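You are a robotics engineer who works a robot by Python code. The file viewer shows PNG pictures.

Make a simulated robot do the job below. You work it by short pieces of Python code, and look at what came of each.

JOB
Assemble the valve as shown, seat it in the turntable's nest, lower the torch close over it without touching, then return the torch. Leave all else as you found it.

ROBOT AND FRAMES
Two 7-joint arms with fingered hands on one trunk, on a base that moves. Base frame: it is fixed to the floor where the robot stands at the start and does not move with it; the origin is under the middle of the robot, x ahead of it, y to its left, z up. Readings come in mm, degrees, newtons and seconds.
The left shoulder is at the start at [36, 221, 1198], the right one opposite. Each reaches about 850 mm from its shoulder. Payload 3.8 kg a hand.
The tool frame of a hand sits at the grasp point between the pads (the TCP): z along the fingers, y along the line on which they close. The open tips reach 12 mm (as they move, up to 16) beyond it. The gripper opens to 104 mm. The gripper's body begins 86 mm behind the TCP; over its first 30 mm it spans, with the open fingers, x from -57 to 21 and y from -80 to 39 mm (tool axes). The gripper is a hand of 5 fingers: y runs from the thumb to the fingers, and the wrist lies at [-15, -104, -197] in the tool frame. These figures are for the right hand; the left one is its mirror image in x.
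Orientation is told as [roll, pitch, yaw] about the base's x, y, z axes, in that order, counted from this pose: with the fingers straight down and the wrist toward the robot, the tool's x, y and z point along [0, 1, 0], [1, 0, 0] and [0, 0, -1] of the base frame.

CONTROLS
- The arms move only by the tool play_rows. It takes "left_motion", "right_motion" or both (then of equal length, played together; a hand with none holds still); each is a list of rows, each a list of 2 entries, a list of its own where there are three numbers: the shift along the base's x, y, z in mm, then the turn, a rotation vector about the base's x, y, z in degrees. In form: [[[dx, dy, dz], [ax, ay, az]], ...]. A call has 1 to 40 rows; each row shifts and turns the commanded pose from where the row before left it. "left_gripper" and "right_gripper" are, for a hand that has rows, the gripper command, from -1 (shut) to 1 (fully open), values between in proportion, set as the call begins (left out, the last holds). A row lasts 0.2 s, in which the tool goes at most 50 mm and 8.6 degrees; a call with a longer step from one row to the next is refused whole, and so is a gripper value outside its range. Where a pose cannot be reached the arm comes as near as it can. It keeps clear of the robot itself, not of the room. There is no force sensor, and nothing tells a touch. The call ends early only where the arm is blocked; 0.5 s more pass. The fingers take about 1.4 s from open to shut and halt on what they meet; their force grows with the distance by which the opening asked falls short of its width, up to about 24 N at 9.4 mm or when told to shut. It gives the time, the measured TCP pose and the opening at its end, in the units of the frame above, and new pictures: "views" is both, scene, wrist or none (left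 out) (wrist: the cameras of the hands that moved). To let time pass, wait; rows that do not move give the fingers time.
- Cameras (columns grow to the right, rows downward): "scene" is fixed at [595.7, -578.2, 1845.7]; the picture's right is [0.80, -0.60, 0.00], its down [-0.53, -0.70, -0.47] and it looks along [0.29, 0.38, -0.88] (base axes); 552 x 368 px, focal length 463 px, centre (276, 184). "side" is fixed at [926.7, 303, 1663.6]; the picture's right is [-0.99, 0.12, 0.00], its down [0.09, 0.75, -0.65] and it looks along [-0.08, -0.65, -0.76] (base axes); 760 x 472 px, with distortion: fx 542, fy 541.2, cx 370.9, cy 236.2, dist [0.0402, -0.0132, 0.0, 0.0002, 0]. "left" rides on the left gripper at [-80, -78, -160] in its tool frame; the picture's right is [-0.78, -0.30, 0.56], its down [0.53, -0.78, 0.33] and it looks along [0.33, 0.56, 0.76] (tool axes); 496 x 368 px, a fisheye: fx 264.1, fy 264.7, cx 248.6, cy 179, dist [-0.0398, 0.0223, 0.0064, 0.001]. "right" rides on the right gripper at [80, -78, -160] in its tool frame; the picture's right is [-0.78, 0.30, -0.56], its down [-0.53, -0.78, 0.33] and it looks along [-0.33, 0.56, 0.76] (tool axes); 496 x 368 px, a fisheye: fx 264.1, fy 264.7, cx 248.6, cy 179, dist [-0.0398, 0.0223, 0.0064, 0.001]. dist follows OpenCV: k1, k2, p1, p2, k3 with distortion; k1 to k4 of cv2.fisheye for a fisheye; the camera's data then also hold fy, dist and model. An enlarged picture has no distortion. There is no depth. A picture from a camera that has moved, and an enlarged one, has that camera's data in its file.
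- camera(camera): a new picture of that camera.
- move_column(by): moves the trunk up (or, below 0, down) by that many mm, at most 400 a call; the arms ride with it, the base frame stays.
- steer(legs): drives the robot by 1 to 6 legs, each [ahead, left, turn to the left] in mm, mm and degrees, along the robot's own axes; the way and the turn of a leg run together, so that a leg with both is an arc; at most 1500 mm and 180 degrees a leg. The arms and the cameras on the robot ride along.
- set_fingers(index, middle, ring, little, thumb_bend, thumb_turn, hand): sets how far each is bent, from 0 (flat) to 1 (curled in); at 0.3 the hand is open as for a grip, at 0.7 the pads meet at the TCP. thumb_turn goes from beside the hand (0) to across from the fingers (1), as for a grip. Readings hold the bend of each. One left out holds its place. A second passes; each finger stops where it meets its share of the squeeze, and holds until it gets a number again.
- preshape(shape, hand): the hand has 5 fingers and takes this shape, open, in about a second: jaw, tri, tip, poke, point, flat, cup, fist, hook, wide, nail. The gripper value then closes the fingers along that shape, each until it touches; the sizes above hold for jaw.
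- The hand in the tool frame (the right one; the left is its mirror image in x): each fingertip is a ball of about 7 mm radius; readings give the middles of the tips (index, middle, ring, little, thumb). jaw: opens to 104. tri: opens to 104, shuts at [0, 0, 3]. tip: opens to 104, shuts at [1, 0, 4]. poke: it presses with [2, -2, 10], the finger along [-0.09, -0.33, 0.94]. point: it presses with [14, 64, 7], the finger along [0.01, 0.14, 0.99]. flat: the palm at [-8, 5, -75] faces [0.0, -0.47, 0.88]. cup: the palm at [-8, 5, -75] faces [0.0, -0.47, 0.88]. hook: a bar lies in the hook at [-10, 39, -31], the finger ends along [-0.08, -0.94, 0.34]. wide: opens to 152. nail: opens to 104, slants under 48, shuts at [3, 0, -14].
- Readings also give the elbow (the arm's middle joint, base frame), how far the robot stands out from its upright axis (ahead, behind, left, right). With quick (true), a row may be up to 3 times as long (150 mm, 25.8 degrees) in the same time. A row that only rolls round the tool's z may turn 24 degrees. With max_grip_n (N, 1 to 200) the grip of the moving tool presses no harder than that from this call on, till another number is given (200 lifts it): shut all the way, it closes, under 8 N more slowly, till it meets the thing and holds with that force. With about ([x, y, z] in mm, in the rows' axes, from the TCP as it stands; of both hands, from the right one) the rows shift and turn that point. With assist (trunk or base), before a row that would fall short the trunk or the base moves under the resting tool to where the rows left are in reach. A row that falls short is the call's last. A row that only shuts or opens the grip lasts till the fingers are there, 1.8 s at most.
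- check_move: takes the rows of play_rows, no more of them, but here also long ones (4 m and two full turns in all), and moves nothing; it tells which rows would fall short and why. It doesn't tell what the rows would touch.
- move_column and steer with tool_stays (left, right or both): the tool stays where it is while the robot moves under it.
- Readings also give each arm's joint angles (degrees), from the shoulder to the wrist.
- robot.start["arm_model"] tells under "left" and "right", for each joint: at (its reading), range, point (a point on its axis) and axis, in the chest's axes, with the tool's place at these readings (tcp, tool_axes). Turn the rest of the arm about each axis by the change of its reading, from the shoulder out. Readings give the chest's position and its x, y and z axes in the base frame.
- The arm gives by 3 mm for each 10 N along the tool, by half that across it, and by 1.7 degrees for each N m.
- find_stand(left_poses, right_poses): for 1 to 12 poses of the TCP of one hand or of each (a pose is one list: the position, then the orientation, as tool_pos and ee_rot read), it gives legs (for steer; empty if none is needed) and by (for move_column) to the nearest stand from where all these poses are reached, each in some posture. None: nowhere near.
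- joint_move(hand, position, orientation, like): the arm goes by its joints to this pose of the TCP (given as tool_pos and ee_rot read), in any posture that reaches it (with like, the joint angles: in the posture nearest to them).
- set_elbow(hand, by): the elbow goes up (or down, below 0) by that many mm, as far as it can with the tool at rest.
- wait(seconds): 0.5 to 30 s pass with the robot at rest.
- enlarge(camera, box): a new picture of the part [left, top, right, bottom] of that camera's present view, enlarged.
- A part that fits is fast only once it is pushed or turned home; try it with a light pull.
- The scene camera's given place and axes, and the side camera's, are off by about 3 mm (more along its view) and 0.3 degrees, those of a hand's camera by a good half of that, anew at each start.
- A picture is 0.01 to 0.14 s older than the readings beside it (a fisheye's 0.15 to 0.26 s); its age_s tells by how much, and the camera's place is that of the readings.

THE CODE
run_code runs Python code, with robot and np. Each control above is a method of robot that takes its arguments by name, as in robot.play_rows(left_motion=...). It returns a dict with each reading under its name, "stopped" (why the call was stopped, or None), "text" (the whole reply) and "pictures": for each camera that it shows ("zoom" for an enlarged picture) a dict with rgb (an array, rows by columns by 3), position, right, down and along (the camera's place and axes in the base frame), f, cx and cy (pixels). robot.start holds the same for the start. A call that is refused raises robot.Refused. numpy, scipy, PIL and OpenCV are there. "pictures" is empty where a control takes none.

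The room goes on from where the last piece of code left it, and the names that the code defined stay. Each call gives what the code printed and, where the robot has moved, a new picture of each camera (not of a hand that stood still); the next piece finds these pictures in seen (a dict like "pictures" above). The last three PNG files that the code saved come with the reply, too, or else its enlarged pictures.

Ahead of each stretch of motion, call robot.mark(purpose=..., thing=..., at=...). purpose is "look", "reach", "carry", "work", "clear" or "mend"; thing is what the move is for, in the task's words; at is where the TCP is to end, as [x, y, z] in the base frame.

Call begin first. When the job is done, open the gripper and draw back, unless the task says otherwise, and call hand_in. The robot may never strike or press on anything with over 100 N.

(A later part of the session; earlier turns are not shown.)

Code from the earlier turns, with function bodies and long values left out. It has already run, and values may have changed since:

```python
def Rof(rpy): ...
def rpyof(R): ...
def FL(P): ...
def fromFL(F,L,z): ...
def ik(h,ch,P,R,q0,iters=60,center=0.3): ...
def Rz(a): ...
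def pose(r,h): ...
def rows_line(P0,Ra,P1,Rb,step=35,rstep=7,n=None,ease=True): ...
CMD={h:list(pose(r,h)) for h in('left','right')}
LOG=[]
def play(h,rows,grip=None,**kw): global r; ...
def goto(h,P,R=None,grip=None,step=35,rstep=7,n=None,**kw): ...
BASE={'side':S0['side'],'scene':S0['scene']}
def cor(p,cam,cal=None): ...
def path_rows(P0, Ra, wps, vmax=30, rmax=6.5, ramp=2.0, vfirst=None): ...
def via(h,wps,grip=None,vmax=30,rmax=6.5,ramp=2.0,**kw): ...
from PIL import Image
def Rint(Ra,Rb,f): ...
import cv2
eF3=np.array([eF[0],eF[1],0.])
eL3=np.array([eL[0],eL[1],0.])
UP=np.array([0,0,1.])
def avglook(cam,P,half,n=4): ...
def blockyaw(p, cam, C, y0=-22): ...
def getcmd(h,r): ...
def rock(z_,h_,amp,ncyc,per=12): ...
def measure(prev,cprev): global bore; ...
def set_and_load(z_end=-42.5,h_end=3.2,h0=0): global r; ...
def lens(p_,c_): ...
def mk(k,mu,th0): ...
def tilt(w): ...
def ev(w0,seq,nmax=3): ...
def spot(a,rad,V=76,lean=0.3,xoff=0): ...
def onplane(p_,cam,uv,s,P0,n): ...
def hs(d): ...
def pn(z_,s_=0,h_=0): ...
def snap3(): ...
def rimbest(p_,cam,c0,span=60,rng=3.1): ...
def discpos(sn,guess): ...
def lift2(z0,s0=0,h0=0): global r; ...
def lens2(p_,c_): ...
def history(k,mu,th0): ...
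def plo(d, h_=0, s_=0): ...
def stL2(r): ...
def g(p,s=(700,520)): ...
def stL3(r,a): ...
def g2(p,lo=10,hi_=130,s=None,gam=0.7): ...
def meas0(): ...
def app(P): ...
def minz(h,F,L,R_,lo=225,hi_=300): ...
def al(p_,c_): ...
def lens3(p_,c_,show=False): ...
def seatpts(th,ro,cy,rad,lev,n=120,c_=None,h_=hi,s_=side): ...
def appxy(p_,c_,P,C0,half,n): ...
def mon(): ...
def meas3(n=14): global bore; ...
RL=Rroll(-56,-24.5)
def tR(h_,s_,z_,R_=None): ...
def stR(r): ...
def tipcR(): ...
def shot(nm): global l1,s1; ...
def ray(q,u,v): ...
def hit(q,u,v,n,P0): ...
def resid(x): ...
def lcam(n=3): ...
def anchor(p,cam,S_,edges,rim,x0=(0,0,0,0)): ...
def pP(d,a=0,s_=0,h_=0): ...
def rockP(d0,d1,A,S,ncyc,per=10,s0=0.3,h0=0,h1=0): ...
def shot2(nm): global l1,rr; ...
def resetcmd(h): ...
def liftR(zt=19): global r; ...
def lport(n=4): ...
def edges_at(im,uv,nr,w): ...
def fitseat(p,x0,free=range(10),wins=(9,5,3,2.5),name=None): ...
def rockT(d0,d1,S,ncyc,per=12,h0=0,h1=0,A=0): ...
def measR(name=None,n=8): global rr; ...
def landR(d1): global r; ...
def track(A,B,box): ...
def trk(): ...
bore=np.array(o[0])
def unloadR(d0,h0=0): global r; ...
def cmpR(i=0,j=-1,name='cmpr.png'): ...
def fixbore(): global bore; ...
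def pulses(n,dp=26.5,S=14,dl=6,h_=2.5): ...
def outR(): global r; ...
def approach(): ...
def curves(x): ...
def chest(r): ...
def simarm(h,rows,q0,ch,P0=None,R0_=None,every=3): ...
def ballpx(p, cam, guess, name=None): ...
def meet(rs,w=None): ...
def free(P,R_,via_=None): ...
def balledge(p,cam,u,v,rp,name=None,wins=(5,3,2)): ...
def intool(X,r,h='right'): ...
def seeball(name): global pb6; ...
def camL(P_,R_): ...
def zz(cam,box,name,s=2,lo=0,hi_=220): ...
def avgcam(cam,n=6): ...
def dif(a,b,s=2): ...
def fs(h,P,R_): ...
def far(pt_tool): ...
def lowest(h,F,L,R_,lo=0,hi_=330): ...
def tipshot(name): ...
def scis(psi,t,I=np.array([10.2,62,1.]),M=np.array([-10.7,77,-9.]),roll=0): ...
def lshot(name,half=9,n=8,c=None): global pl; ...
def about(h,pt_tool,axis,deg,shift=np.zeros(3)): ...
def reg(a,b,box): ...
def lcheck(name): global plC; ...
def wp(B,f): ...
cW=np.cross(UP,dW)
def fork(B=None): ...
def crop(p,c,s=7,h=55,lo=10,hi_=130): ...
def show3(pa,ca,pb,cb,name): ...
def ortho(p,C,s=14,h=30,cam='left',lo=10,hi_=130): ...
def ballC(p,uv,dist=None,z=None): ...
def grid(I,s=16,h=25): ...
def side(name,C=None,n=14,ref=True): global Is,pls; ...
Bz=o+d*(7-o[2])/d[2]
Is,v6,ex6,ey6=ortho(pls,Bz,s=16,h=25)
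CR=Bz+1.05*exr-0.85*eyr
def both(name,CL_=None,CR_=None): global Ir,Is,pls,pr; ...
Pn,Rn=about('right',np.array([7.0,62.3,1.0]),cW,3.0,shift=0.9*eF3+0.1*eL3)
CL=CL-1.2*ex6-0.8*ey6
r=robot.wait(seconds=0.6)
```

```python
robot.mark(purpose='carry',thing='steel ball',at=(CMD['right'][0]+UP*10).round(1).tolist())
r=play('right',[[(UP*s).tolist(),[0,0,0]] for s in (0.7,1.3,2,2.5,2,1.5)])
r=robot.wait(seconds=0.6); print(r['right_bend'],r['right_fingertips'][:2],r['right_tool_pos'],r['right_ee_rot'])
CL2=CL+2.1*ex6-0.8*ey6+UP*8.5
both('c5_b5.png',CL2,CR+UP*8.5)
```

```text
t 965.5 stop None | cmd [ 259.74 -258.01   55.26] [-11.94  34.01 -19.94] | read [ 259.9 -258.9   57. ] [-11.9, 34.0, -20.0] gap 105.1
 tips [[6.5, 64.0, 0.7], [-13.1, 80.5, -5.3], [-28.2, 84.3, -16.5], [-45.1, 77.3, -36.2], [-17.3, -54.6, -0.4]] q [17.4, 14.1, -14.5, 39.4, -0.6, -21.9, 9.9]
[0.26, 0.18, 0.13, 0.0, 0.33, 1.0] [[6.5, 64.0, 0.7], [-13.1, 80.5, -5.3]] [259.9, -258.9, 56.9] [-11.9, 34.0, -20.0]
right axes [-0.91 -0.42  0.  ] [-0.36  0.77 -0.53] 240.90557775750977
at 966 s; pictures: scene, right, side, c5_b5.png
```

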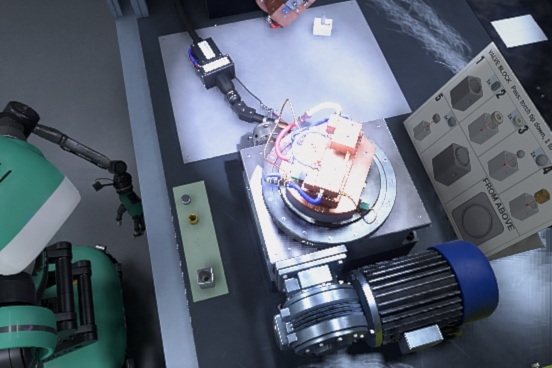

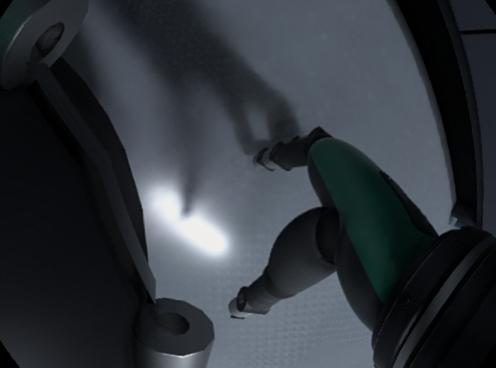

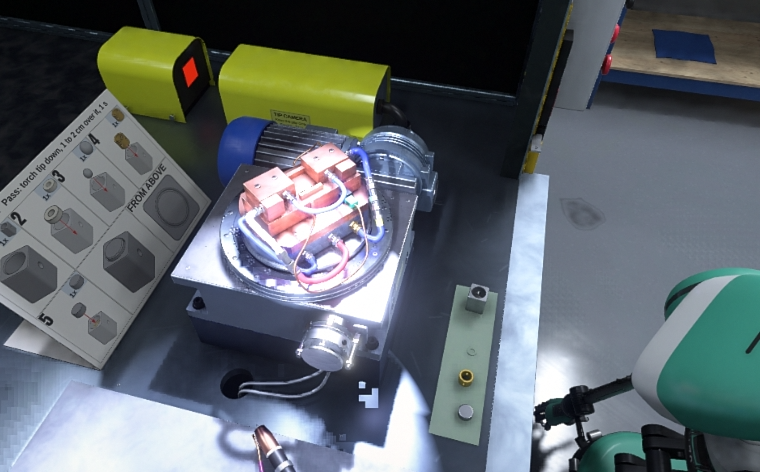

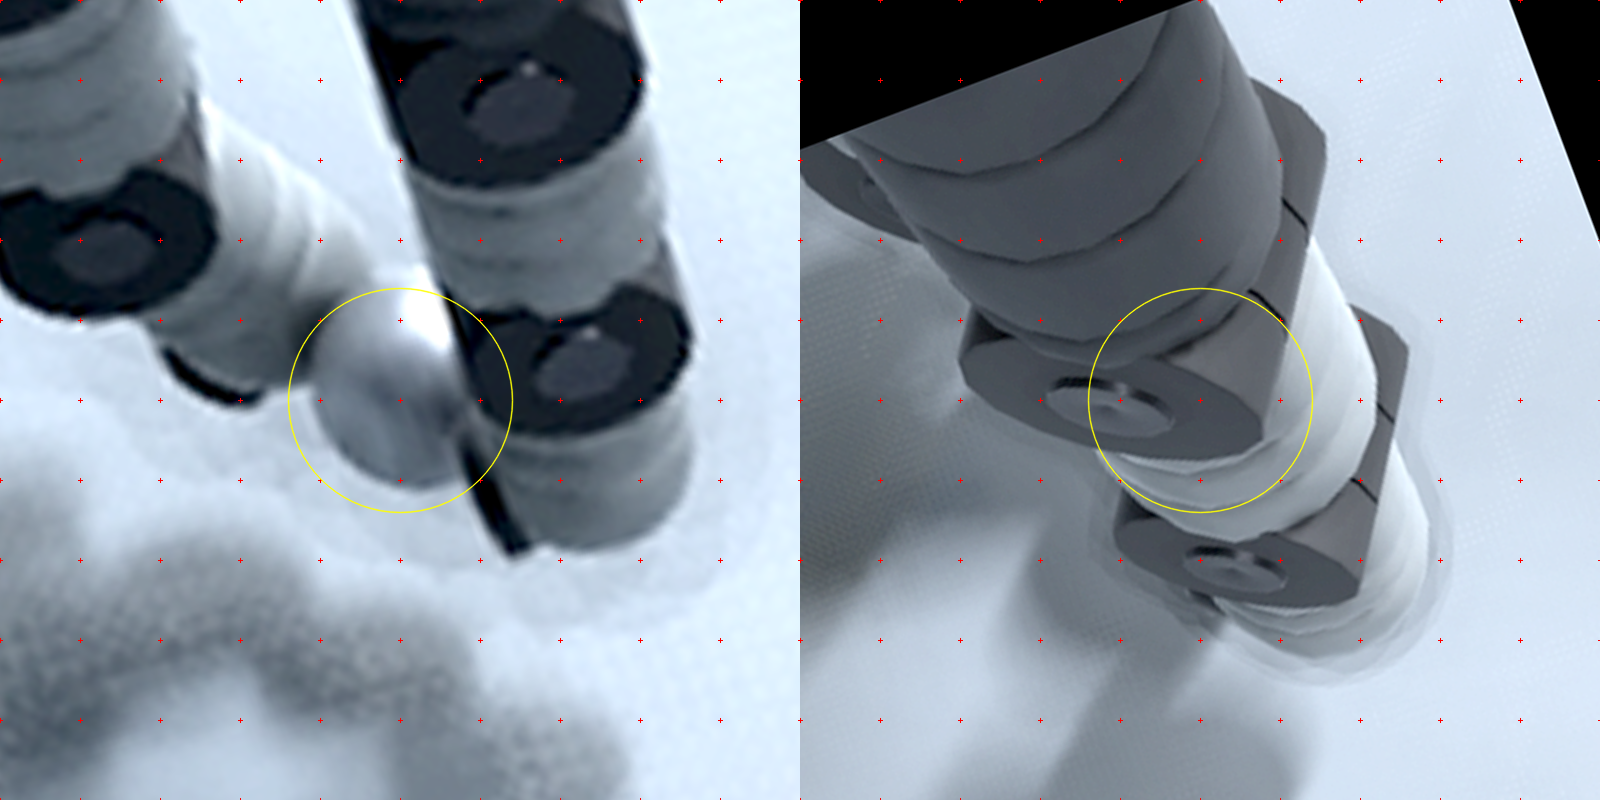

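```python
I_a=Is.copy(); P_a=pose(r,'right')
r=robot.wait(seconds=3); print(r['right_bend'],r['right_fingertips'][:2],r['right_tool_pos'],r['right_ee_rot'])
pls=avglook('left',Bz+UP*8,9,14); I_b,_,_,_=ortho(pls,CL2,s=16,h=25)
c_=lambda I:cv2.resize(I[200:600,130:730],None,fx=1.6,fy=1.6,interpolation=cv2.INTER_CUBIC)
Image.fromarray(np.hstack([c_(grid(I_a)),c_(grid(I_b))])).save('c5_creep.png')
RH=CMD['right'][1].copy(); T=np.array(r['right_fingertips']); BT=np.array([-3.2,71.6,-1.8]); print((T[0]+T[1])/2)
rb=FL([*r['robot x, y, heading'][:2],0]); print('robot',rb,r['robot x, y, heading'],'ball',FL(CMD['right'][0]+RH@BT))
ch=chest(r); q0=r['right_joint angles']
B0=CMD['right'][0]+RH@BT
for rel in ((350,-440,420),(360,-420,420)):
    B1=fromFL(rb[0]+rel[0],rb[1]+rel[1],rel[2])
    wps=[(B0+UP*50+(B1-B0)*[0.05,0.05,0]-RH@BT,RH),(B1-RH@BT,RH)]
    rows=path_rows(CMD['right'][0],RH,wps,17,5,4)
    print(rel,len(rows),FL(B1)); simarm('right',rows,q0,ch,every=5)
    print(robot.check_move(right_motion=rows)['text'].split('\n')[0])
```

```text
[0.26, 0.18, 0.13, 0.0, 0.33, 1.0] [[6.5, 64.0, 0.7], [-13.1, 80.5, -5.3]] [260.0, -258.9, 56.9] [-11.8, 34.0, -19.8]
[-3.3  72.25 -2.3 ]
robot [127.01 190.41   0.  ] [189.0, 129.1, -21.4] ball [ 398.15 -142.78   17.23]
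(350, -440, 420) 30 [ 477.01 -249.59  420.  ]
0 [ 338. -142.   57.] elbow [248. -96. 587.] wrist [ 360. -115.  278.] err 0.0 marg 37 [ 17.  14. -15.  40.  -1. -22.  10.]
5 [ 343. -150.  120.] elbow [ 184. -134.  615.] wrist [ 365. -123.  341.] err 0.0 marg 44 [  3.  21. -13.  69.   3. -37.  11.]
10 [ 353. -164.  199.] elbow [ 147. -173.  654.] wrist [ 376. -137.  420.] err 0.0 marg 51 [ -9.  29.  -8.  93.   9. -48.  12.]
15 [ 367. -183.  277.] elbow [ 132. -210.  695.] wrist [ 390. -156.  498.] err 0.0 marg 34 [-18.  37.  -0. 110.  16. -57.  12.]
20 [ 385. -207.  353.] elbow [ 127. -238.  736.] wrist [ 407. -180.  574.] err 0.0 marg 22 [-27.  43.  13. 122.  25. -64.  11.]
25 [ 407. -236.  429.] elbow [ 121. -248.  761.] wrist [ 429. -209.  649.] err 0.0 marg 14 [-33.  44.  30. 130.  37. -72.   6.]
29 [ 416. -249.  458.] elbow [ 120. -247.  760.] wrist [ 438. -222.  679.] err 0.0 marg 12 [-33.  44.  36. 132.  42. -77.   2.]
every row is in reach
(360, -420, 420) 29 [ 487.01 -229.59  420.  ]
0 [ 338. -142.   57.] elbow [247. -96. 587.] wrist [ 360. -115.  278.] err 0.0 marg 37 [ 17.  14. -15.  40.  -1. -22.  10.]
5 [ 344. -149.  122.] elbow [ 182. -134.  616.] wrist [ 366. -122.  343.] err 0.0 marg 45 [  2.  22. -13.  70.   3. -37.  11.]
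10 [ 356. -161.  204.] elbow [ 146. -173.  655.] wrist [ 379. -134.  425.] err 0.0 marg 50 [ -9.  29.  -8.  94.   8. -49.  12.]
15 [ 373. -177.  285.] elbow [ 132. -209.  695.] wrist [ 395. -150.  506.] err 0.0 marg 33 [-18.  37.  -0. 111.  15. -59.  13.]
20 [ 394. -198.  365.] elbow [ 129. -237.  731.] wrist [ 417. -171.  585.] err 0.0 marg 20 [-26.  43.  13. 124.  25. -67.  12.]
25 [ 420. -223.  441.] elbow [ 130. -250.  752.] wrist [ 442. -196.  662.] err 0.0 marg 12 [-30.  45.  28. 132.  37. -76.   7.]
28 [ 426. -229.  458.] elbow [ 131. -251.  752.] wrist [ 448. -202.  679.] err 0.0 marg 11 [-30.  45.  32. 133.  40. -79.   6.]
every row is in reach
at 969 s; pictures: scene, side, c5_creep.png
```

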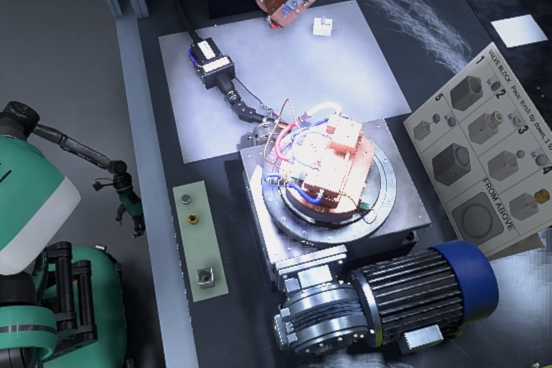

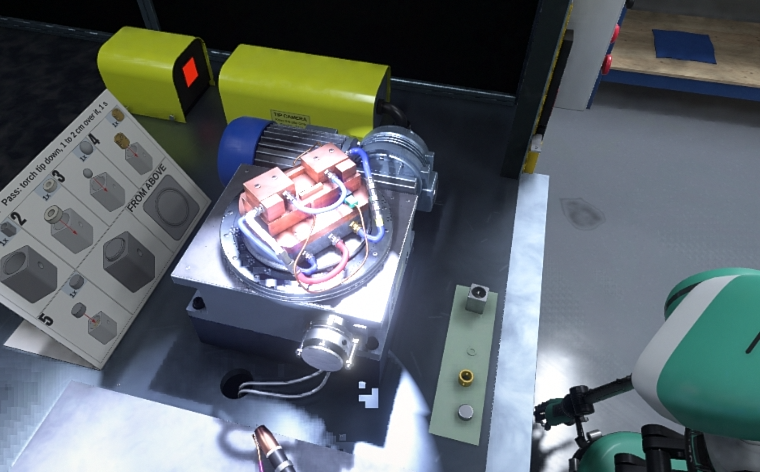

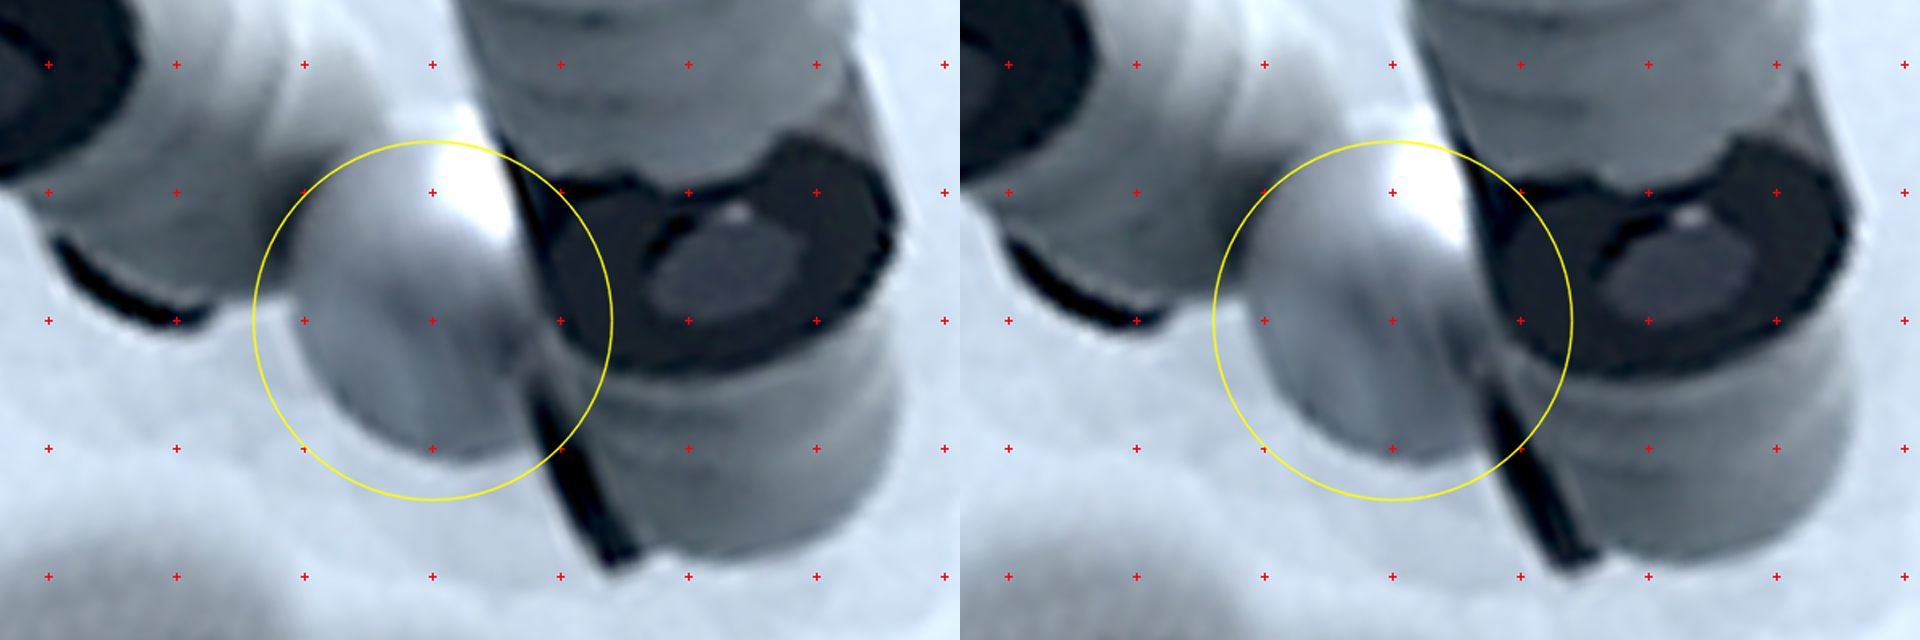

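```python
BT=np.array([-3.0,71.8,-2.0]); B0=CMD['right'][0]+RH@BT; f0=FL(B0)
W=[fromFL(f0[0]+4,f0[1]-4,90),fromFL(f0[0]+30,f0[1]-2,270),fromFL(f0[0]+80,f0[1]+70,365),fromFL(rb[0]+387,rb[1]-152,418)]
rowsR=path_rows(CMD['right'][0],RH,[(B-RH@BT,RH) for B in W],17,5,4)
print(len(rowsR),[np.round(FL(w)-rb) for w in W]); simarm('right',rowsR,q0,ch,every=4)
PL=CMD['left'][0]; n=len(rowsR)
rowsL=rows_line(PL,CMD['left'][1],PL+UP*140+30*eL3,CMD['left'][1],n=n)
print(robot.check_move(right_motion=rowsR,left_motion=rowsL)['text'].split('\n')[:2])
print(FL(PL),FL(PL)-rb)
```

```text
35 [array([ 275., -337.,   90.]), array([ 301., -335.,  270.]), array([ 351., -263.,  365.]), array([ 387., -152.,  418.])]
0 [ 337. -142.   57.] elbow [247. -96. 587.] wrist [ 360. -115.  278.] err 0.0 marg 37 [ 17.  14. -15.  40.  -1. -22.  10.]
4 [ 340. -145.  105.] elbow [ 193. -124.  608.] wrist [ 362. -118.  326.] err 0.0 marg 43 [  5.  20. -13.  64.   2. -34.  11.]
8 [ 345. -147.  172.] elbow [ 152. -154.  640.] wrist [ 367. -120.  392.] err 0.0 marg 48 [ -6.  25. -10.  86.   5. -45.  12.]
12 [ 354. -148.  240.] elbow [ 129. -179.  671.] wrist [ 376. -121.  461.] err 0.0 marg 40 [-14.  30.  -6. 104.   8. -55.  14.]
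16 [ 366. -145.  302.] elbow [ 119. -197.  695.] wrist [ 388. -118.  523.] err 0.0 marg 26 [-20.  34.  -1. 118.  11. -63.  15.]
20 [ 388. -121.  356.] elbow [ 123. -203.  697.] wrist [410. -94. 577.] err 0.0 marg 16 [-20.  35.  -0. 128.  12. -74.  17.]
24 [416. -75. 401.] elbow [ 148. -195.  670.] wrist [438. -48. 622.] err 0.0 marg 9 [-11.  34.  -7. 135.  10. -87.  20.]
28 [437. -24. 433.] elbow [ 183. -176.  637.] wrist [459.   3. 654.] err 0.0 marg 6 [   0.   31.  -17.  138.    6. -100.   24.]
32 [451.  30. 454.] elbow [ 220. -142.  607.] wrist [473.  57. 675.] err 0.0 marg 5 [  11.   25.  -28.  137.    1. -110.   27.]
34 [453.  39. 456.] elbow [ 225. -136.  603.] wrist [475.  66. 677.] err 0.0 marg 4 [  12.   24.  -30.  136.    0. -111.   27.]
['every row is in reach', 'left fingertips at the last pose, as now bent (base frame): [[578.0, 225.0, 473.0], [592.0, 230.0, 463.0], [621.0, 289.0, 502.0], [633.0, 295.0, 501.0], [559.0, 302.0, 469.0]]']
[433.97 430.31 330.4 ] [306.96 239.9  330.4 ]
at 969 s; pictures: scene, side
```

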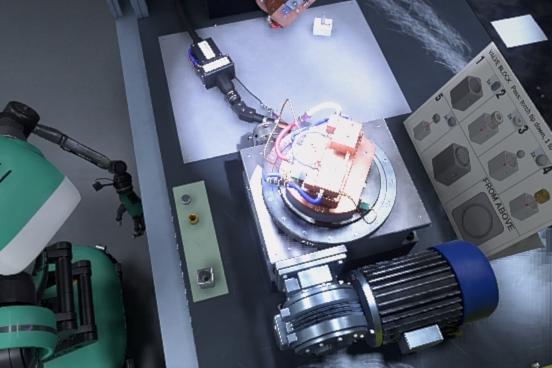

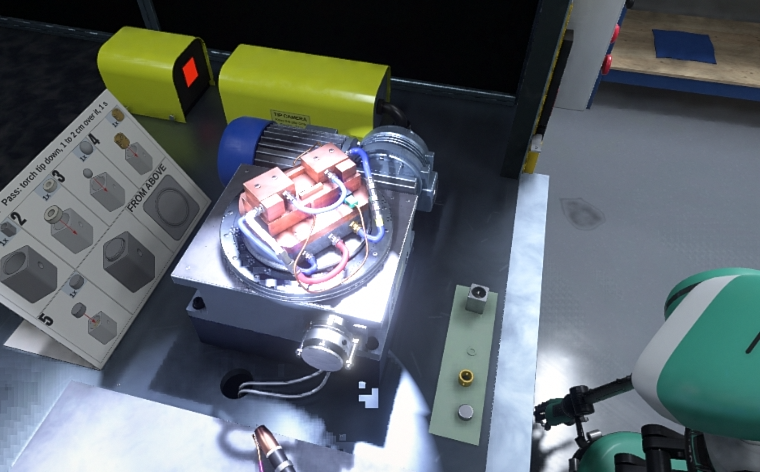

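```python
B1=fromFL(rb[0]+358,rb[1]-432,420)
wps=[(B0+UP*50+(B1-B0)*[0.05,0.05,0]-RH@BT,RH),(B1-RH@BT,RH)]
robot.mark(purpose='carry',thing='steel ball',at=wps[-1][0].round(1).tolist())
pr0=avglook('right',CMD['right'][0]+RH@BT,26,6)
r=via('right',wps,vmax=18,ramp=4)
print(r['right_bend'],r['trunk travel left (down, up)'])
P_,R_=pose(r,'right'); Bw=P_+R_@BT; print(FL(Bw))
pr1=avglook('right',Bw,26,6)
pls=avglook('left',Bw,12,10)
Image.fromarray(np.hstack([g2(pr0,0,110,1),g2(pr1,0,140,1),g2(pls,0,160,1)])).save('c5_carry1.png')
```

```text
t 975.2 stop None | cmd [ 303.03 -382.27  458.02] [-11.94  34.01 -19.94] | read [ 302.3 -383.   455.8] [-11.9, 33.9, -20.0] gap 105.6
 tips [[7.3, 63.5, -0.4], [-13.1, 80.5, -5.3], [-28.2, 84.3, -16.5], [-45.1, 77.3, -36.2], [-17.0, -53.7, 0.3]] q [-30.8, 45.1, 33.9, 131.4, 41.4, -77.4, 3.8]
[0.26, 0.18, 0.13, 0.0, 0.33, 1.0] [-1.0, 456.0]
[ 484.68 -242.6   417.89]
Traceback (most recent call last):
  File "code124", line 2, in avglook
    acc=[look(cam,P,half) for i in range(n)]
         ~~~~^^^^^^^^^^^^
  File "code26", line 8, in look
    return zat(cam,P,half,None,base=BASE.get(cam))
  File "code6", line 7, in zat
    return zoom(cam,box,name,scale)
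  File "code2", line 3, in zoom
    z=robot.enlarge(camera=cam,box=box)['pictures']['zoom']
      ~~~~~~~~~~~~~^^^^^^^^^^^^^^^^^^^^
Refused: -16 is not a number from 0 to 368
at 975 s; pictures: scene, right, side, 5057_zoom.png, 5059_zoom.png, 5061_zoom.png
```

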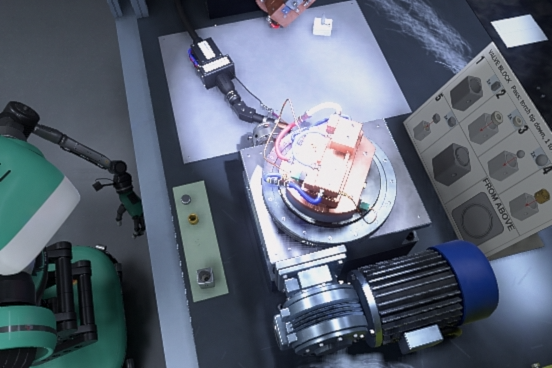

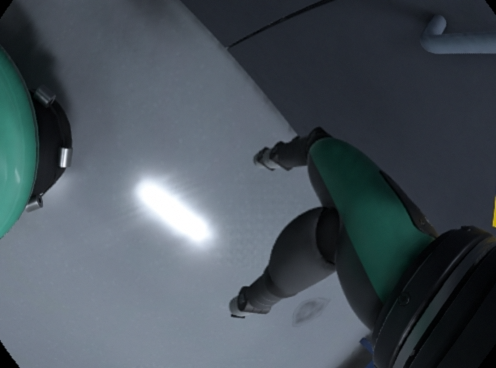

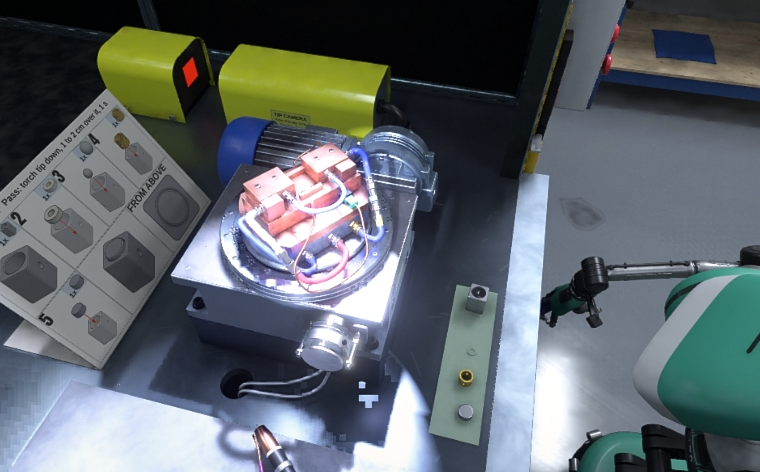

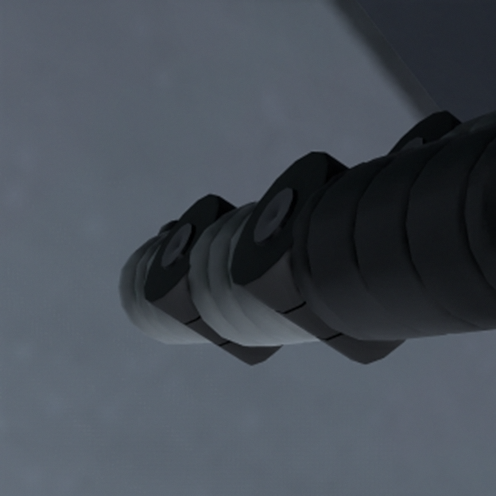

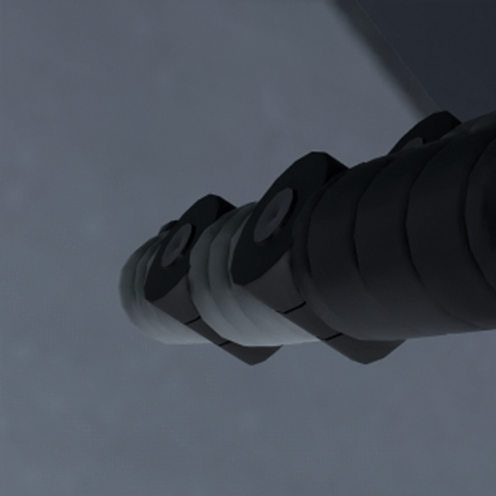

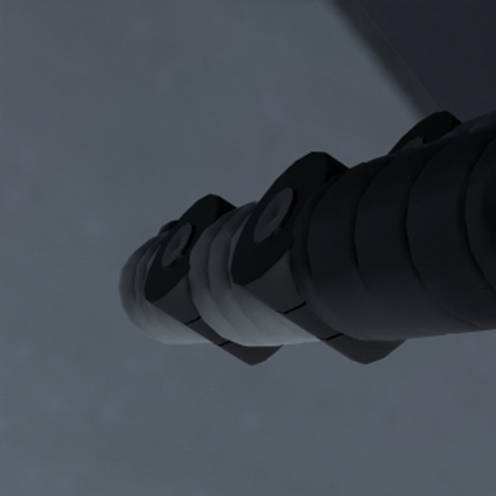

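```python
robot.mark(purpose='carry',thing='steel ball',at=(pose(r,'right')[0]+UP*456).round(1).tolist())
r=robot.move_column(by=400)
print(r['stopped'],r['right_bend'],r['right_fingertips'][:2],r['right_tool_pos'],r['right_ee_rot'],r['right_joint angles'],r['trunk travel left (down, up)'])
if r['right_bend'][1]<0.22 and not r['stopped']:
    r=robot.move_column(by=float(min(55,r['trunk travel left (down, up)'][1])))
print(r['text'])
P_,R_=pose(r,'right'); Bw=P_+R_@BT; print('ball',FL(Bw),'left',FL(r['left_tool_pos']))
ps=avglook('side',Bw,14,6); Image.fromarray(g2(ps,0,200,2,1.0)).save('c5_carry2.png')
```

```text
None [0.28, 0.19, 0.13, 0.0, 0.33, 1.0] [[6.1, 60.4, 2.5], [-11.4, 78.6, -4.7]] [302.3, -381.3, 858.2] [-11.8, 34.1, -19.9] [-15.0, 47.7, 0.6, 103.0, 36.1, -81.8, 2.1] [-401.0, 56.0]
clock: 981.9
left_tool_pos: [562.7, 236.5, 785.0]
left_ee_rot: [-35.3, 0.3, -70.0]
left_finger_gap: 64.3
left_shape: tri
left_bend: [0.45, 0.46, 0.95, 0.96, 0.45, 0.99]
left_fingertips: [[-8.8, 38.8, 3.8], [9.5, 39.5, 4.0], [25.2, -6.7, -55.3], [37.0, -8.6, -62.4], [0.1, -39.6, 2.8]]
left_joint angles: [23.1, 44.7, -64.5, 54.1, -48.7, 54.1, 106.5]
left_elbow: [444.1, 466.4, 1182.3]
right_tool_pos: [303.2, -383.8, 912.4]
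right_ee_rot: [-11.8, 34.1, -19.9]
right_finger_gap: 101.7
right_shape: fingers
right_bend: [0.28, 0.19, 0.13, 0.0, 0.33, 1.0]
right_fingertips: [[6.1, 60.4, 2.5], [-11.4, 78.6, -4.7], [-28.2, 84.3, -16.5], [-45.1, 77.3, -36.2], [-17.0, -53.7, 0.3]]
right_joint angles: [-14.7, 49.2, -0.9, 102.6, 37.3, -81.2, 3.2]
right_elbow: [22.6, -283.2, 1192.8]
trunk travel left (down, up): [-456.0, 1.0]
robot x, y, heading: [189.0, 129.1, -21.4]
stands out: [396.0, 367.0, 471.0, 514.0]
chest position: [164.5, 136.2, 1385.2]
chest axes: [[0.931, -0.3649, -0.0004], [0.3649, 0.931, 0.0002], [0.0004, -0.0003, 1.0]]
ball [ 485.67 -242.91  874.28] left [433.43 429.77 785.  ]
at 982 s; pictures: scene, right, left, side, c5_carry2.png
```

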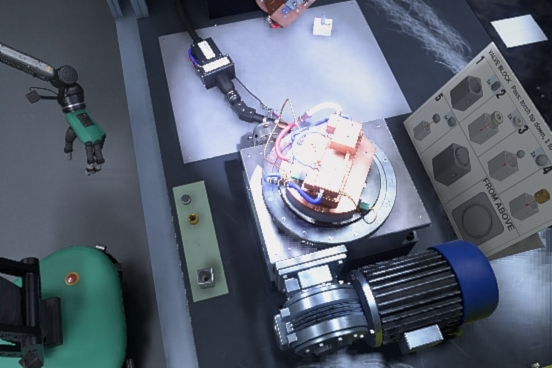

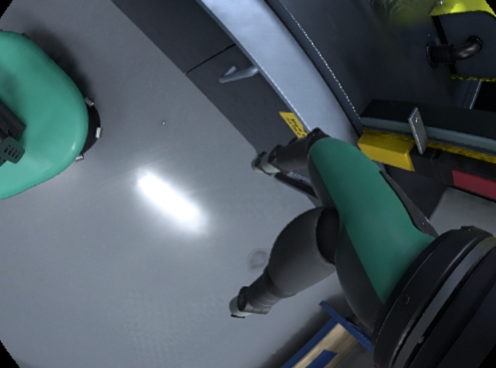

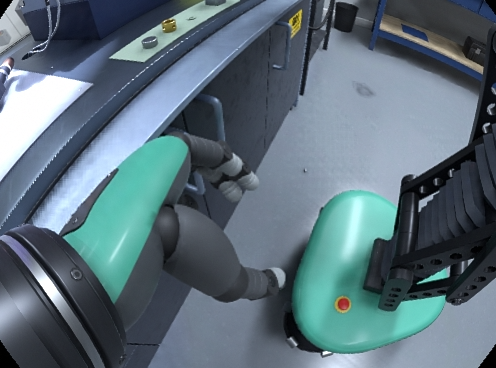

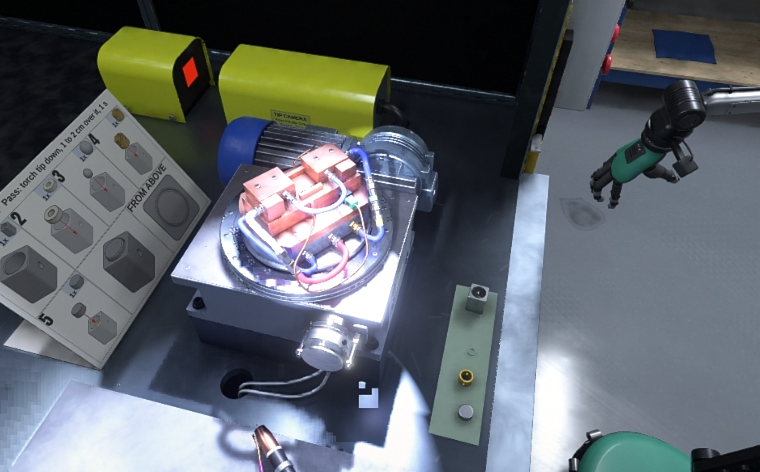

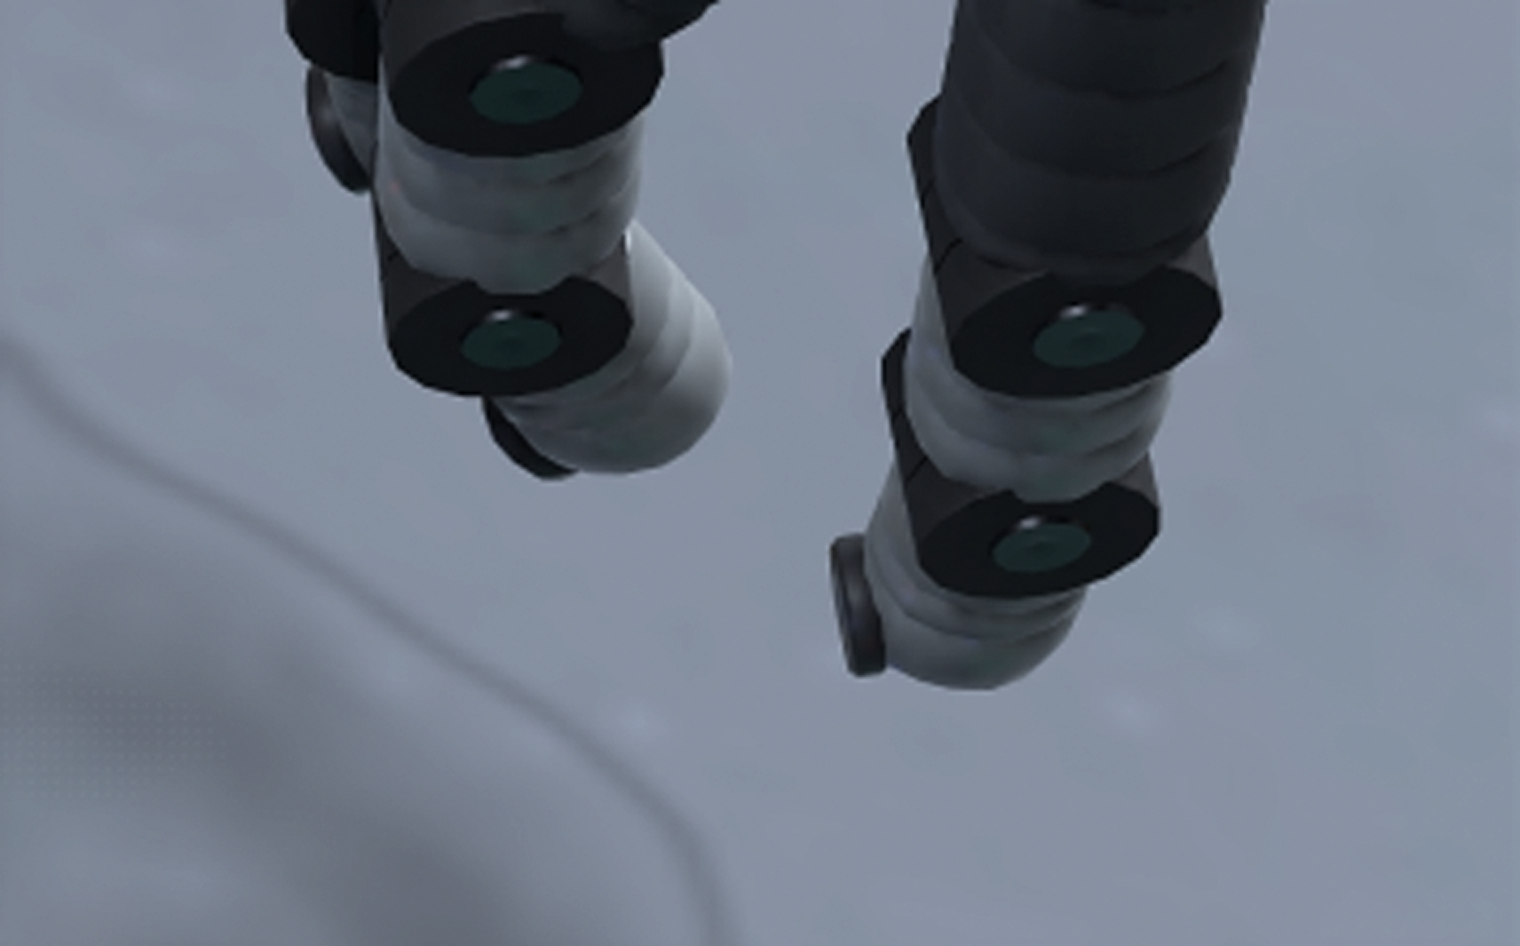

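```python
pa=robot.camera(camera='right')['pictures']['right']; pb=robot.camera(camera='left')['pictures']['left']
za=robot.enlarge(camera='right',box=[151,110,175,134])['pictures']['zoom']; zb=robot.enlarge(camera='left',box=[293,158,317,182])['pictures']['zoom']
Image.fromarray(np.hstack([g2(za,20,220,1,1),g2(zb,20,220,1,1)])).save('c5_lost.png')
print('RL',rpyof(RL)); print(np.round(RL,2))
for h,c,p_ in LOG:
    if h=='left': print(np.round(FL(c)),end='; ')
```

```text
RL [-56.   -0.  -24.5]
[[ 0.23  0.91 -0.34]
 [ 0.51 -0.41 -0.75]
 [-0.83  0.   -0.56]]
[600. 480. 900.]; [608. 389. 880.]; [695.  30. 829.]; [695.  27. 829.]; [695.  27. 829.]; [695.  27. 829.]; [715.  86. 834.]; [714.  82. 834.]; [714.  82. 825.]; [714.  83. 816.]; [713.  85. 807.]; [713.  85. 803.]; [715.  91. 875.]; [635.  50. 863.]; [637.  46. 834.]; [635.  45. 819.]; [634.  43. 809.]; [633.  43. 805.]; [630.  44. 817.]; [628.  43. 812.]; [631.  46. 815.]; [630.  45. 811.]; [642.  65. 885.]; [717.  85. 864.]; [716.  86. 813.]; [725.  85. 813.]; [699.  88. 810.]; [717.  84. 844.]; [714.  94. 870.]; [723.  96. 810.]; [715.  98. 875.]; [716.  91. 819.]; [716.  92. 808.]; [715.  87. 808.]; [715.  87. 809.]; [715.  87. 805.]; [718.  99. 872.]; [715.  90. 819.]; [714.  90. 809.]; [714.  88. 808.]; [716. 100. 872.]; [715.  89. 836.]; [714.  91. 814.]; [714.  91. 814.]; [713.  90. 813.]; [716.  99. 876.]; [715.  91. 856.]; [718.  89. 836.]; [720.  90. 822.]; [722.  90. 814.]; [720.  94. 872.]; [716.  88. 816.]; [720.  99. 880.]; [699.  29. 829.]; [699.  29. 829.];
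at 982 s; pictures: c5_lost.png
```

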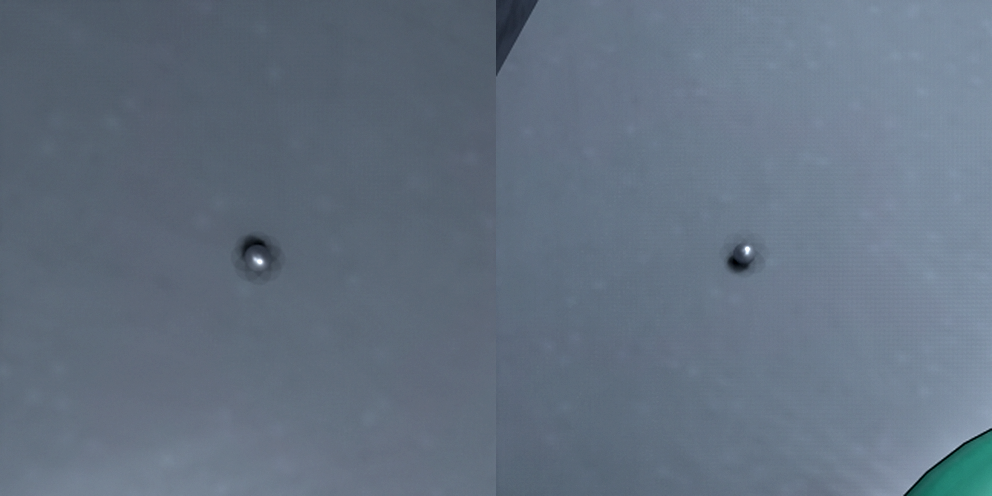

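```python
Ba=hit(cor(za,'right'),257,258,UP,np.array([0,0,7.])); Bb=hit(cor(zb,'left'),744-496,254,UP,np.array([0,0,7.]))
print(Ba,FL(Ba),Bb,FL(Bb))
ps=avglook('side',bore,40,4); pc=avglook('scene',bore,30,4)
Image.fromarray(np.hstack([cv2.resize(ps['rgb'],(760,472)),cv2.resize(pc['rgb'],(708,472))])).save('c5_bench.png')
```

```text
[ 343.76 -414.18    7.  ] [ 473.7  -255.58    7.  ] [ 339.53 -413.84    7.  ] [ 469.65 -256.85    7.  ]
at 982 s; pictures: c5_bench.png
```

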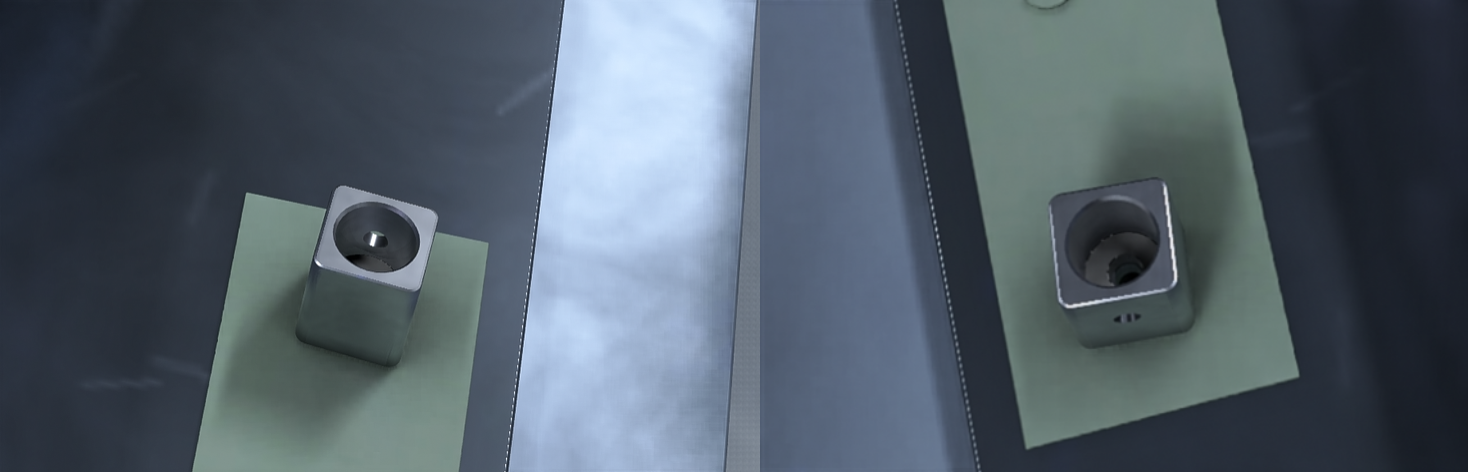

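```python
Bfl=np.array([342.,-414,7]); 
fixbore(); ps=avglook('side',bore-[0,0,6],22,6); print(blockyaw(ps,'side',bore,-25))
print('BASE keys',BASE.keys())
# robot-relative planning at the lowest trunk
hd=-21.4; Rb=Rz(hd); Pb=np.array([189.,129.1,0])
chLowRel=(Rb.T@(ch[0]-Pb),Rb.T@ch[1]); print(chLowRel[0],np.round(chLowRel[1],2))
RHrel=Rb.T@RH; RLrel0=Rof([-56,0,0])
ql=[8.2,62.9,-29.3,95.2,-60.4,44.2,114.0]; qr=[-30.8,45.1,33.9,131.4,41.4,-77.4,3.8]
for Pl in ([380,-150,270],[370,-120,280],[360,-170,300]):
  for psi in (-10,-25,-40):
    Rl=Rz(psi)@RLrel0
    q,err,mg,pts=ik('left',chLowRel,Pl,Rl,ql,iters=80)
    cam=np.array(Pl)+Rl@[-80,-78,-160]; d=np.array([271,-333,7])-cam; dt=Rl.T@d/np.linalg.norm(d)
    u=dt@[-0.78,-0.30,0.56]; v=dt@[0.53,-0.78,0.33]; w=dt@[0.33,0.56,0.76]; th=np.arctan2(np.hypot(u,v),w)
    print(Pl,psi,'err',round(err,1),'marg',round(mg),np.round(q),'elbow',np.round(pts[3]),'wrist',np.round(pts[5]),'cam',np.round(cam),'ball px',np.round([248.6+264*th*u/np.hypot(u,v),179+264*th*v/np.hypot(u,v)]))
for yaw in (0,40,60,80):
    Rr=Rz(yaw)@RHrel; B=np.array([380,-155,305.]); q,err,mg,pts=ik('right',chLowRel,B-Rr@BT,Rr,[0,25,-10,90,0,-45,12],iters=80)
    print('right',yaw,round(err,1),round(mg),np.round(q),'cam',np.round(Rr@(np.array([80,-78,-160])-BT)),'thumb',np.round(Rr@(np.array([-17,-54,0])-BT)),'wrist',np.round(Rr@(np.array([-15,-104,-197])-BT)))
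```

```text
bore [ 657.64 -239.43  845.34] 0.02
[(-26.7, 779), (-26.8, 234), (-26.8, 878), (-26.8, 673)]
BASE keys dict_keys(['side', 'scene'])
[122.6   -2.86 891.  ] [[ 0.86  0.    0.51]
 [-0.    1.   -0.  ]
 [-0.51  0.    0.86]]
[380, -150, 270] -10 err 0.0 marg 32 [ 27.   9. -55.  65. -20.   9.  89.] elbow [157. 241. 578.] wrist [307.  37. 368.] cam [318. -50. 426.] ball px [314. 319.]
[380, -150, 270] -25 err 0.0 marg 37 [ 45.  14. -77.  60. -18.  14. 102.] elbow [237. 259. 591.] wrist [358.  50. 368.] cam [346. -37. 426.] ball px [309. 291.]
[380, -150, 270] -40 err 0.0 marg 32 [ 54.   9. -83.  49. -34.  28. 118.] elbow [277. 236. 604.] wrist [410.  49. 368.] cam [377. -33. 426.] ball px [298. 265.]
[370, -120, 280] -10 err 0.0 marg 39 [ 25.  16. -56.  73. -19.   7.  90.] elbow [145. 275. 583.] wrist [297.  67. 378.] cam [308. -20. 436.] ball px [320. 308.]
[370, -120, 280] -25 err 0.0 marg 44 [ 44.  21. -78.  68. -15.  13. 101.] elbow [230. 295. 597.] wrist [348.  80. 378.] cam [336.  -7. 436.] ball px [311. 280.]
[370, -120, 280] -40 err 0.0 marg 40 [ 55.  17. -86.  60. -30.  25. 118.] elbow [277. 277. 610.] wrist [400.  79. 378.] cam [367.  -3. 436.] ball px [297. 254.]
[360, -170, 300] -10 err 0.0 marg 34 [ 24.  11. -56.  74. -21.   2.  88.] elbow [137. 248. 579.] wrist [287.  17. 398.] cam [298. -70. 456.] ball px [293. 318.]
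[360, -170, 300] -25 err 0.0 marg 40 [ 46.  17. -81.  71.  -9.   6.  96.] elbow [235. 274. 594.] wrist [338.  30. 398.] cam [326. -57. 456.] ball px [288. 294.]
[360, -170, 300] -40 err 0.0 marg 36 [ 60.  13. -95.  63. -21.  17. 116.] elbow [296. 257. 615.] wrist [390.  29. 398.] cam [357. -53. 456.] ball px [278. 272.]
right 0 0.0 25 [  6.  16. -27. 118.  -8. -90.  23.] cam [-50. 113. 198.] thumb [-103.  -17.   71.] wrist [-38.  28. 259.]
right 40 0.0 23 [ 11.  35. -35. 121.   5. -81.  -3.] cam [-111.   54.  198.] thumb [-68. -79.  71.] wrist [-47.  -3. 259.]
right 60 0.0 23 [ 17.  44. -41. 121.  12. -75. -16.] cam [-123.   13.  198.] thumb [-37. -98.  71.] wrist [-43. -19. 259.]
right 80 0.0 24 [ 23.  50. -46. 120.  19. -69. -33.] cam [-120.  -30.  198.] thumb [  -1. -105.   71.] wrist [-34. -33. 259.]
at 982 s; pictures: 5094_zoom.png, 5095_zoom.png, 5096_zoom.png
```

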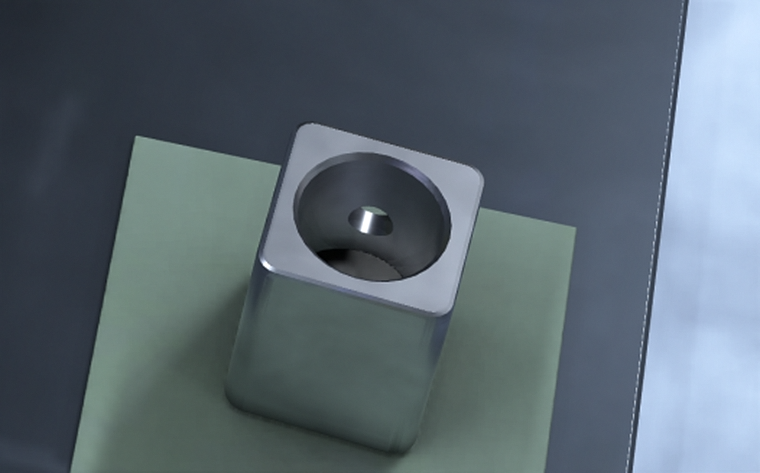

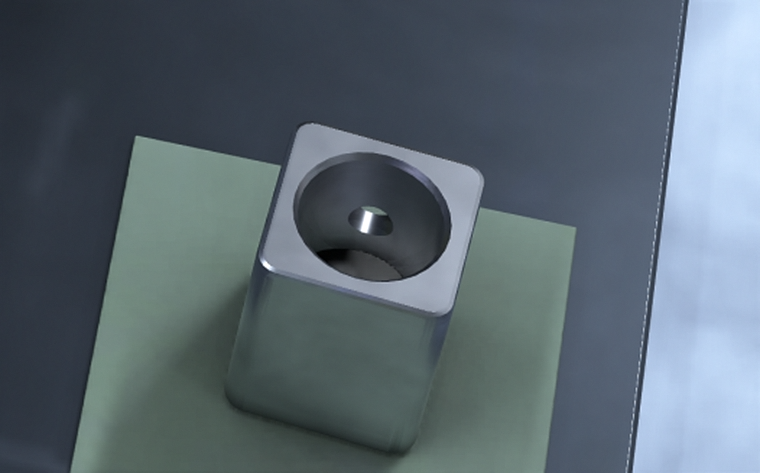

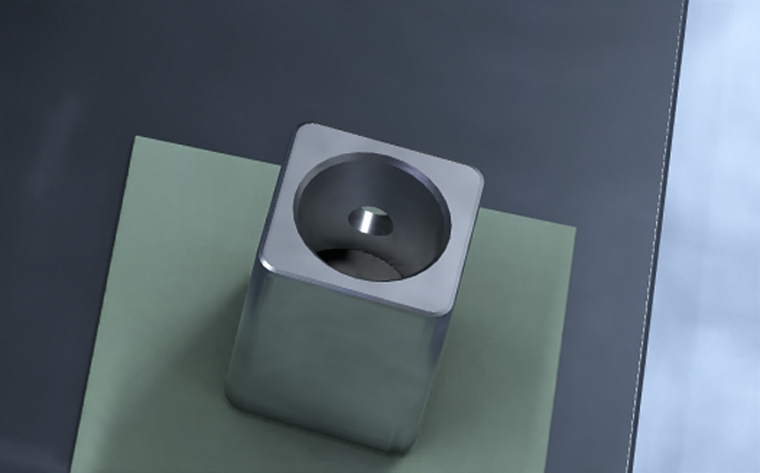

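```python
RL=Rof([-56,0,-26.8]); nL=Rz(-26.8)@np.array([0,1.,0])
GL=np.array([bore[0],bore[1],827.5])+3.5*nL
robot.mark(purpose='reach',thing='valve block',at=GL.round(1).tolist())
r=robot.move_column(by=-183,tool_stays='left'); print(r['stopped'],r['left_tool_pos'],r['right_tool_pos'],r['trunk travel left (down, up)'])
resetcmd('left'); resetcmd('right'); chM=chest(r)
pre=GL-RL[:,2]*45
wl=[(fromFL(470,380,890),Rint(CMD['left'][1],RL,0.2)),(fromFL(600,220,915),Rint(CMD['left'][1],RL,0.8)),(pre,RL)]
rowsL=path_rows(*CMD['left'],wl,30,6,2)
Pb=np.array([*r['robot x, y, heading'][:2],0]); Rb=Rz(r['robot x, y, heading'][2])
Br=Pb+Rb@np.array([287,-342,400.])
rowsR=rows_line(*CMD['right'],Br-RH@BT,RH,n=len(rowsL))
print(len(rowsL)); simarm('left',rowsL,r['left_joint angles'],chM,every=3)
print(robot.check_move(left_motion=rowsL,right_motion=rowsR)['text'].split('\n')[0])
```

```text
None [563.2, 237.4, 787.2] [303.4, -383.2, 732.4] [-273.0, 184.0]
20
0 [435. 429. 795.] elbow [ 204.  692. 1132.] wrist [458. 591. 948.] err 0.0 marg 40 [ 29.  79. -61. 104. -49.  46. 131.]
3 [458. 397. 875.] elbow [ 199.  698. 1159.] wrist [ 467.  567. 1019.] err 0.0 marg 26 [ 34.  84. -58. 114. -49.  44. 146.]
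6 [498. 345. 901.] elbow [ 220.  691. 1138.] wrist [ 484.  525. 1033.] err 0.0 marg 7 [ 40.  78. -59. 116. -56.  37. 165.]
9 [557. 274. 912.] elbow [ 297.  668. 1163.] wrist [ 515.  460. 1030.] err 14.2 marg 0 [  83.   67. -106.  112.  -49.   17.  172.]
12 [612. 203. 914.] elbow [ 370.  616. 1181.] wrist [ 544.  387. 1020.] err 0.0 marg 5 [  94.   49. -119.  106.  -22.   -0.  167.]
15 [659. 134. 893.] elbow [ 412.  554. 1150.] wrist [580. 317. 995.] err 0.0 marg 16 [  86.   34. -113.   92.   -6.   -4.  156.]
18 [699.  70. 856.] elbow [ 429.  482. 1102.] wrist [611. 251. 955.] err 0.0 marg 26 [  76.   19. -106.   72.    3.   -4.  146.]
19 [703.  65. 853.] elbow [ 429.  475. 1097.] wrist [613. 245. 950.] err 0.0 marg 29 [  75.   18. -105.   70.    5.   -4.  143.]
every row is in reach
at 985 s; pictures: scene, right, side
```

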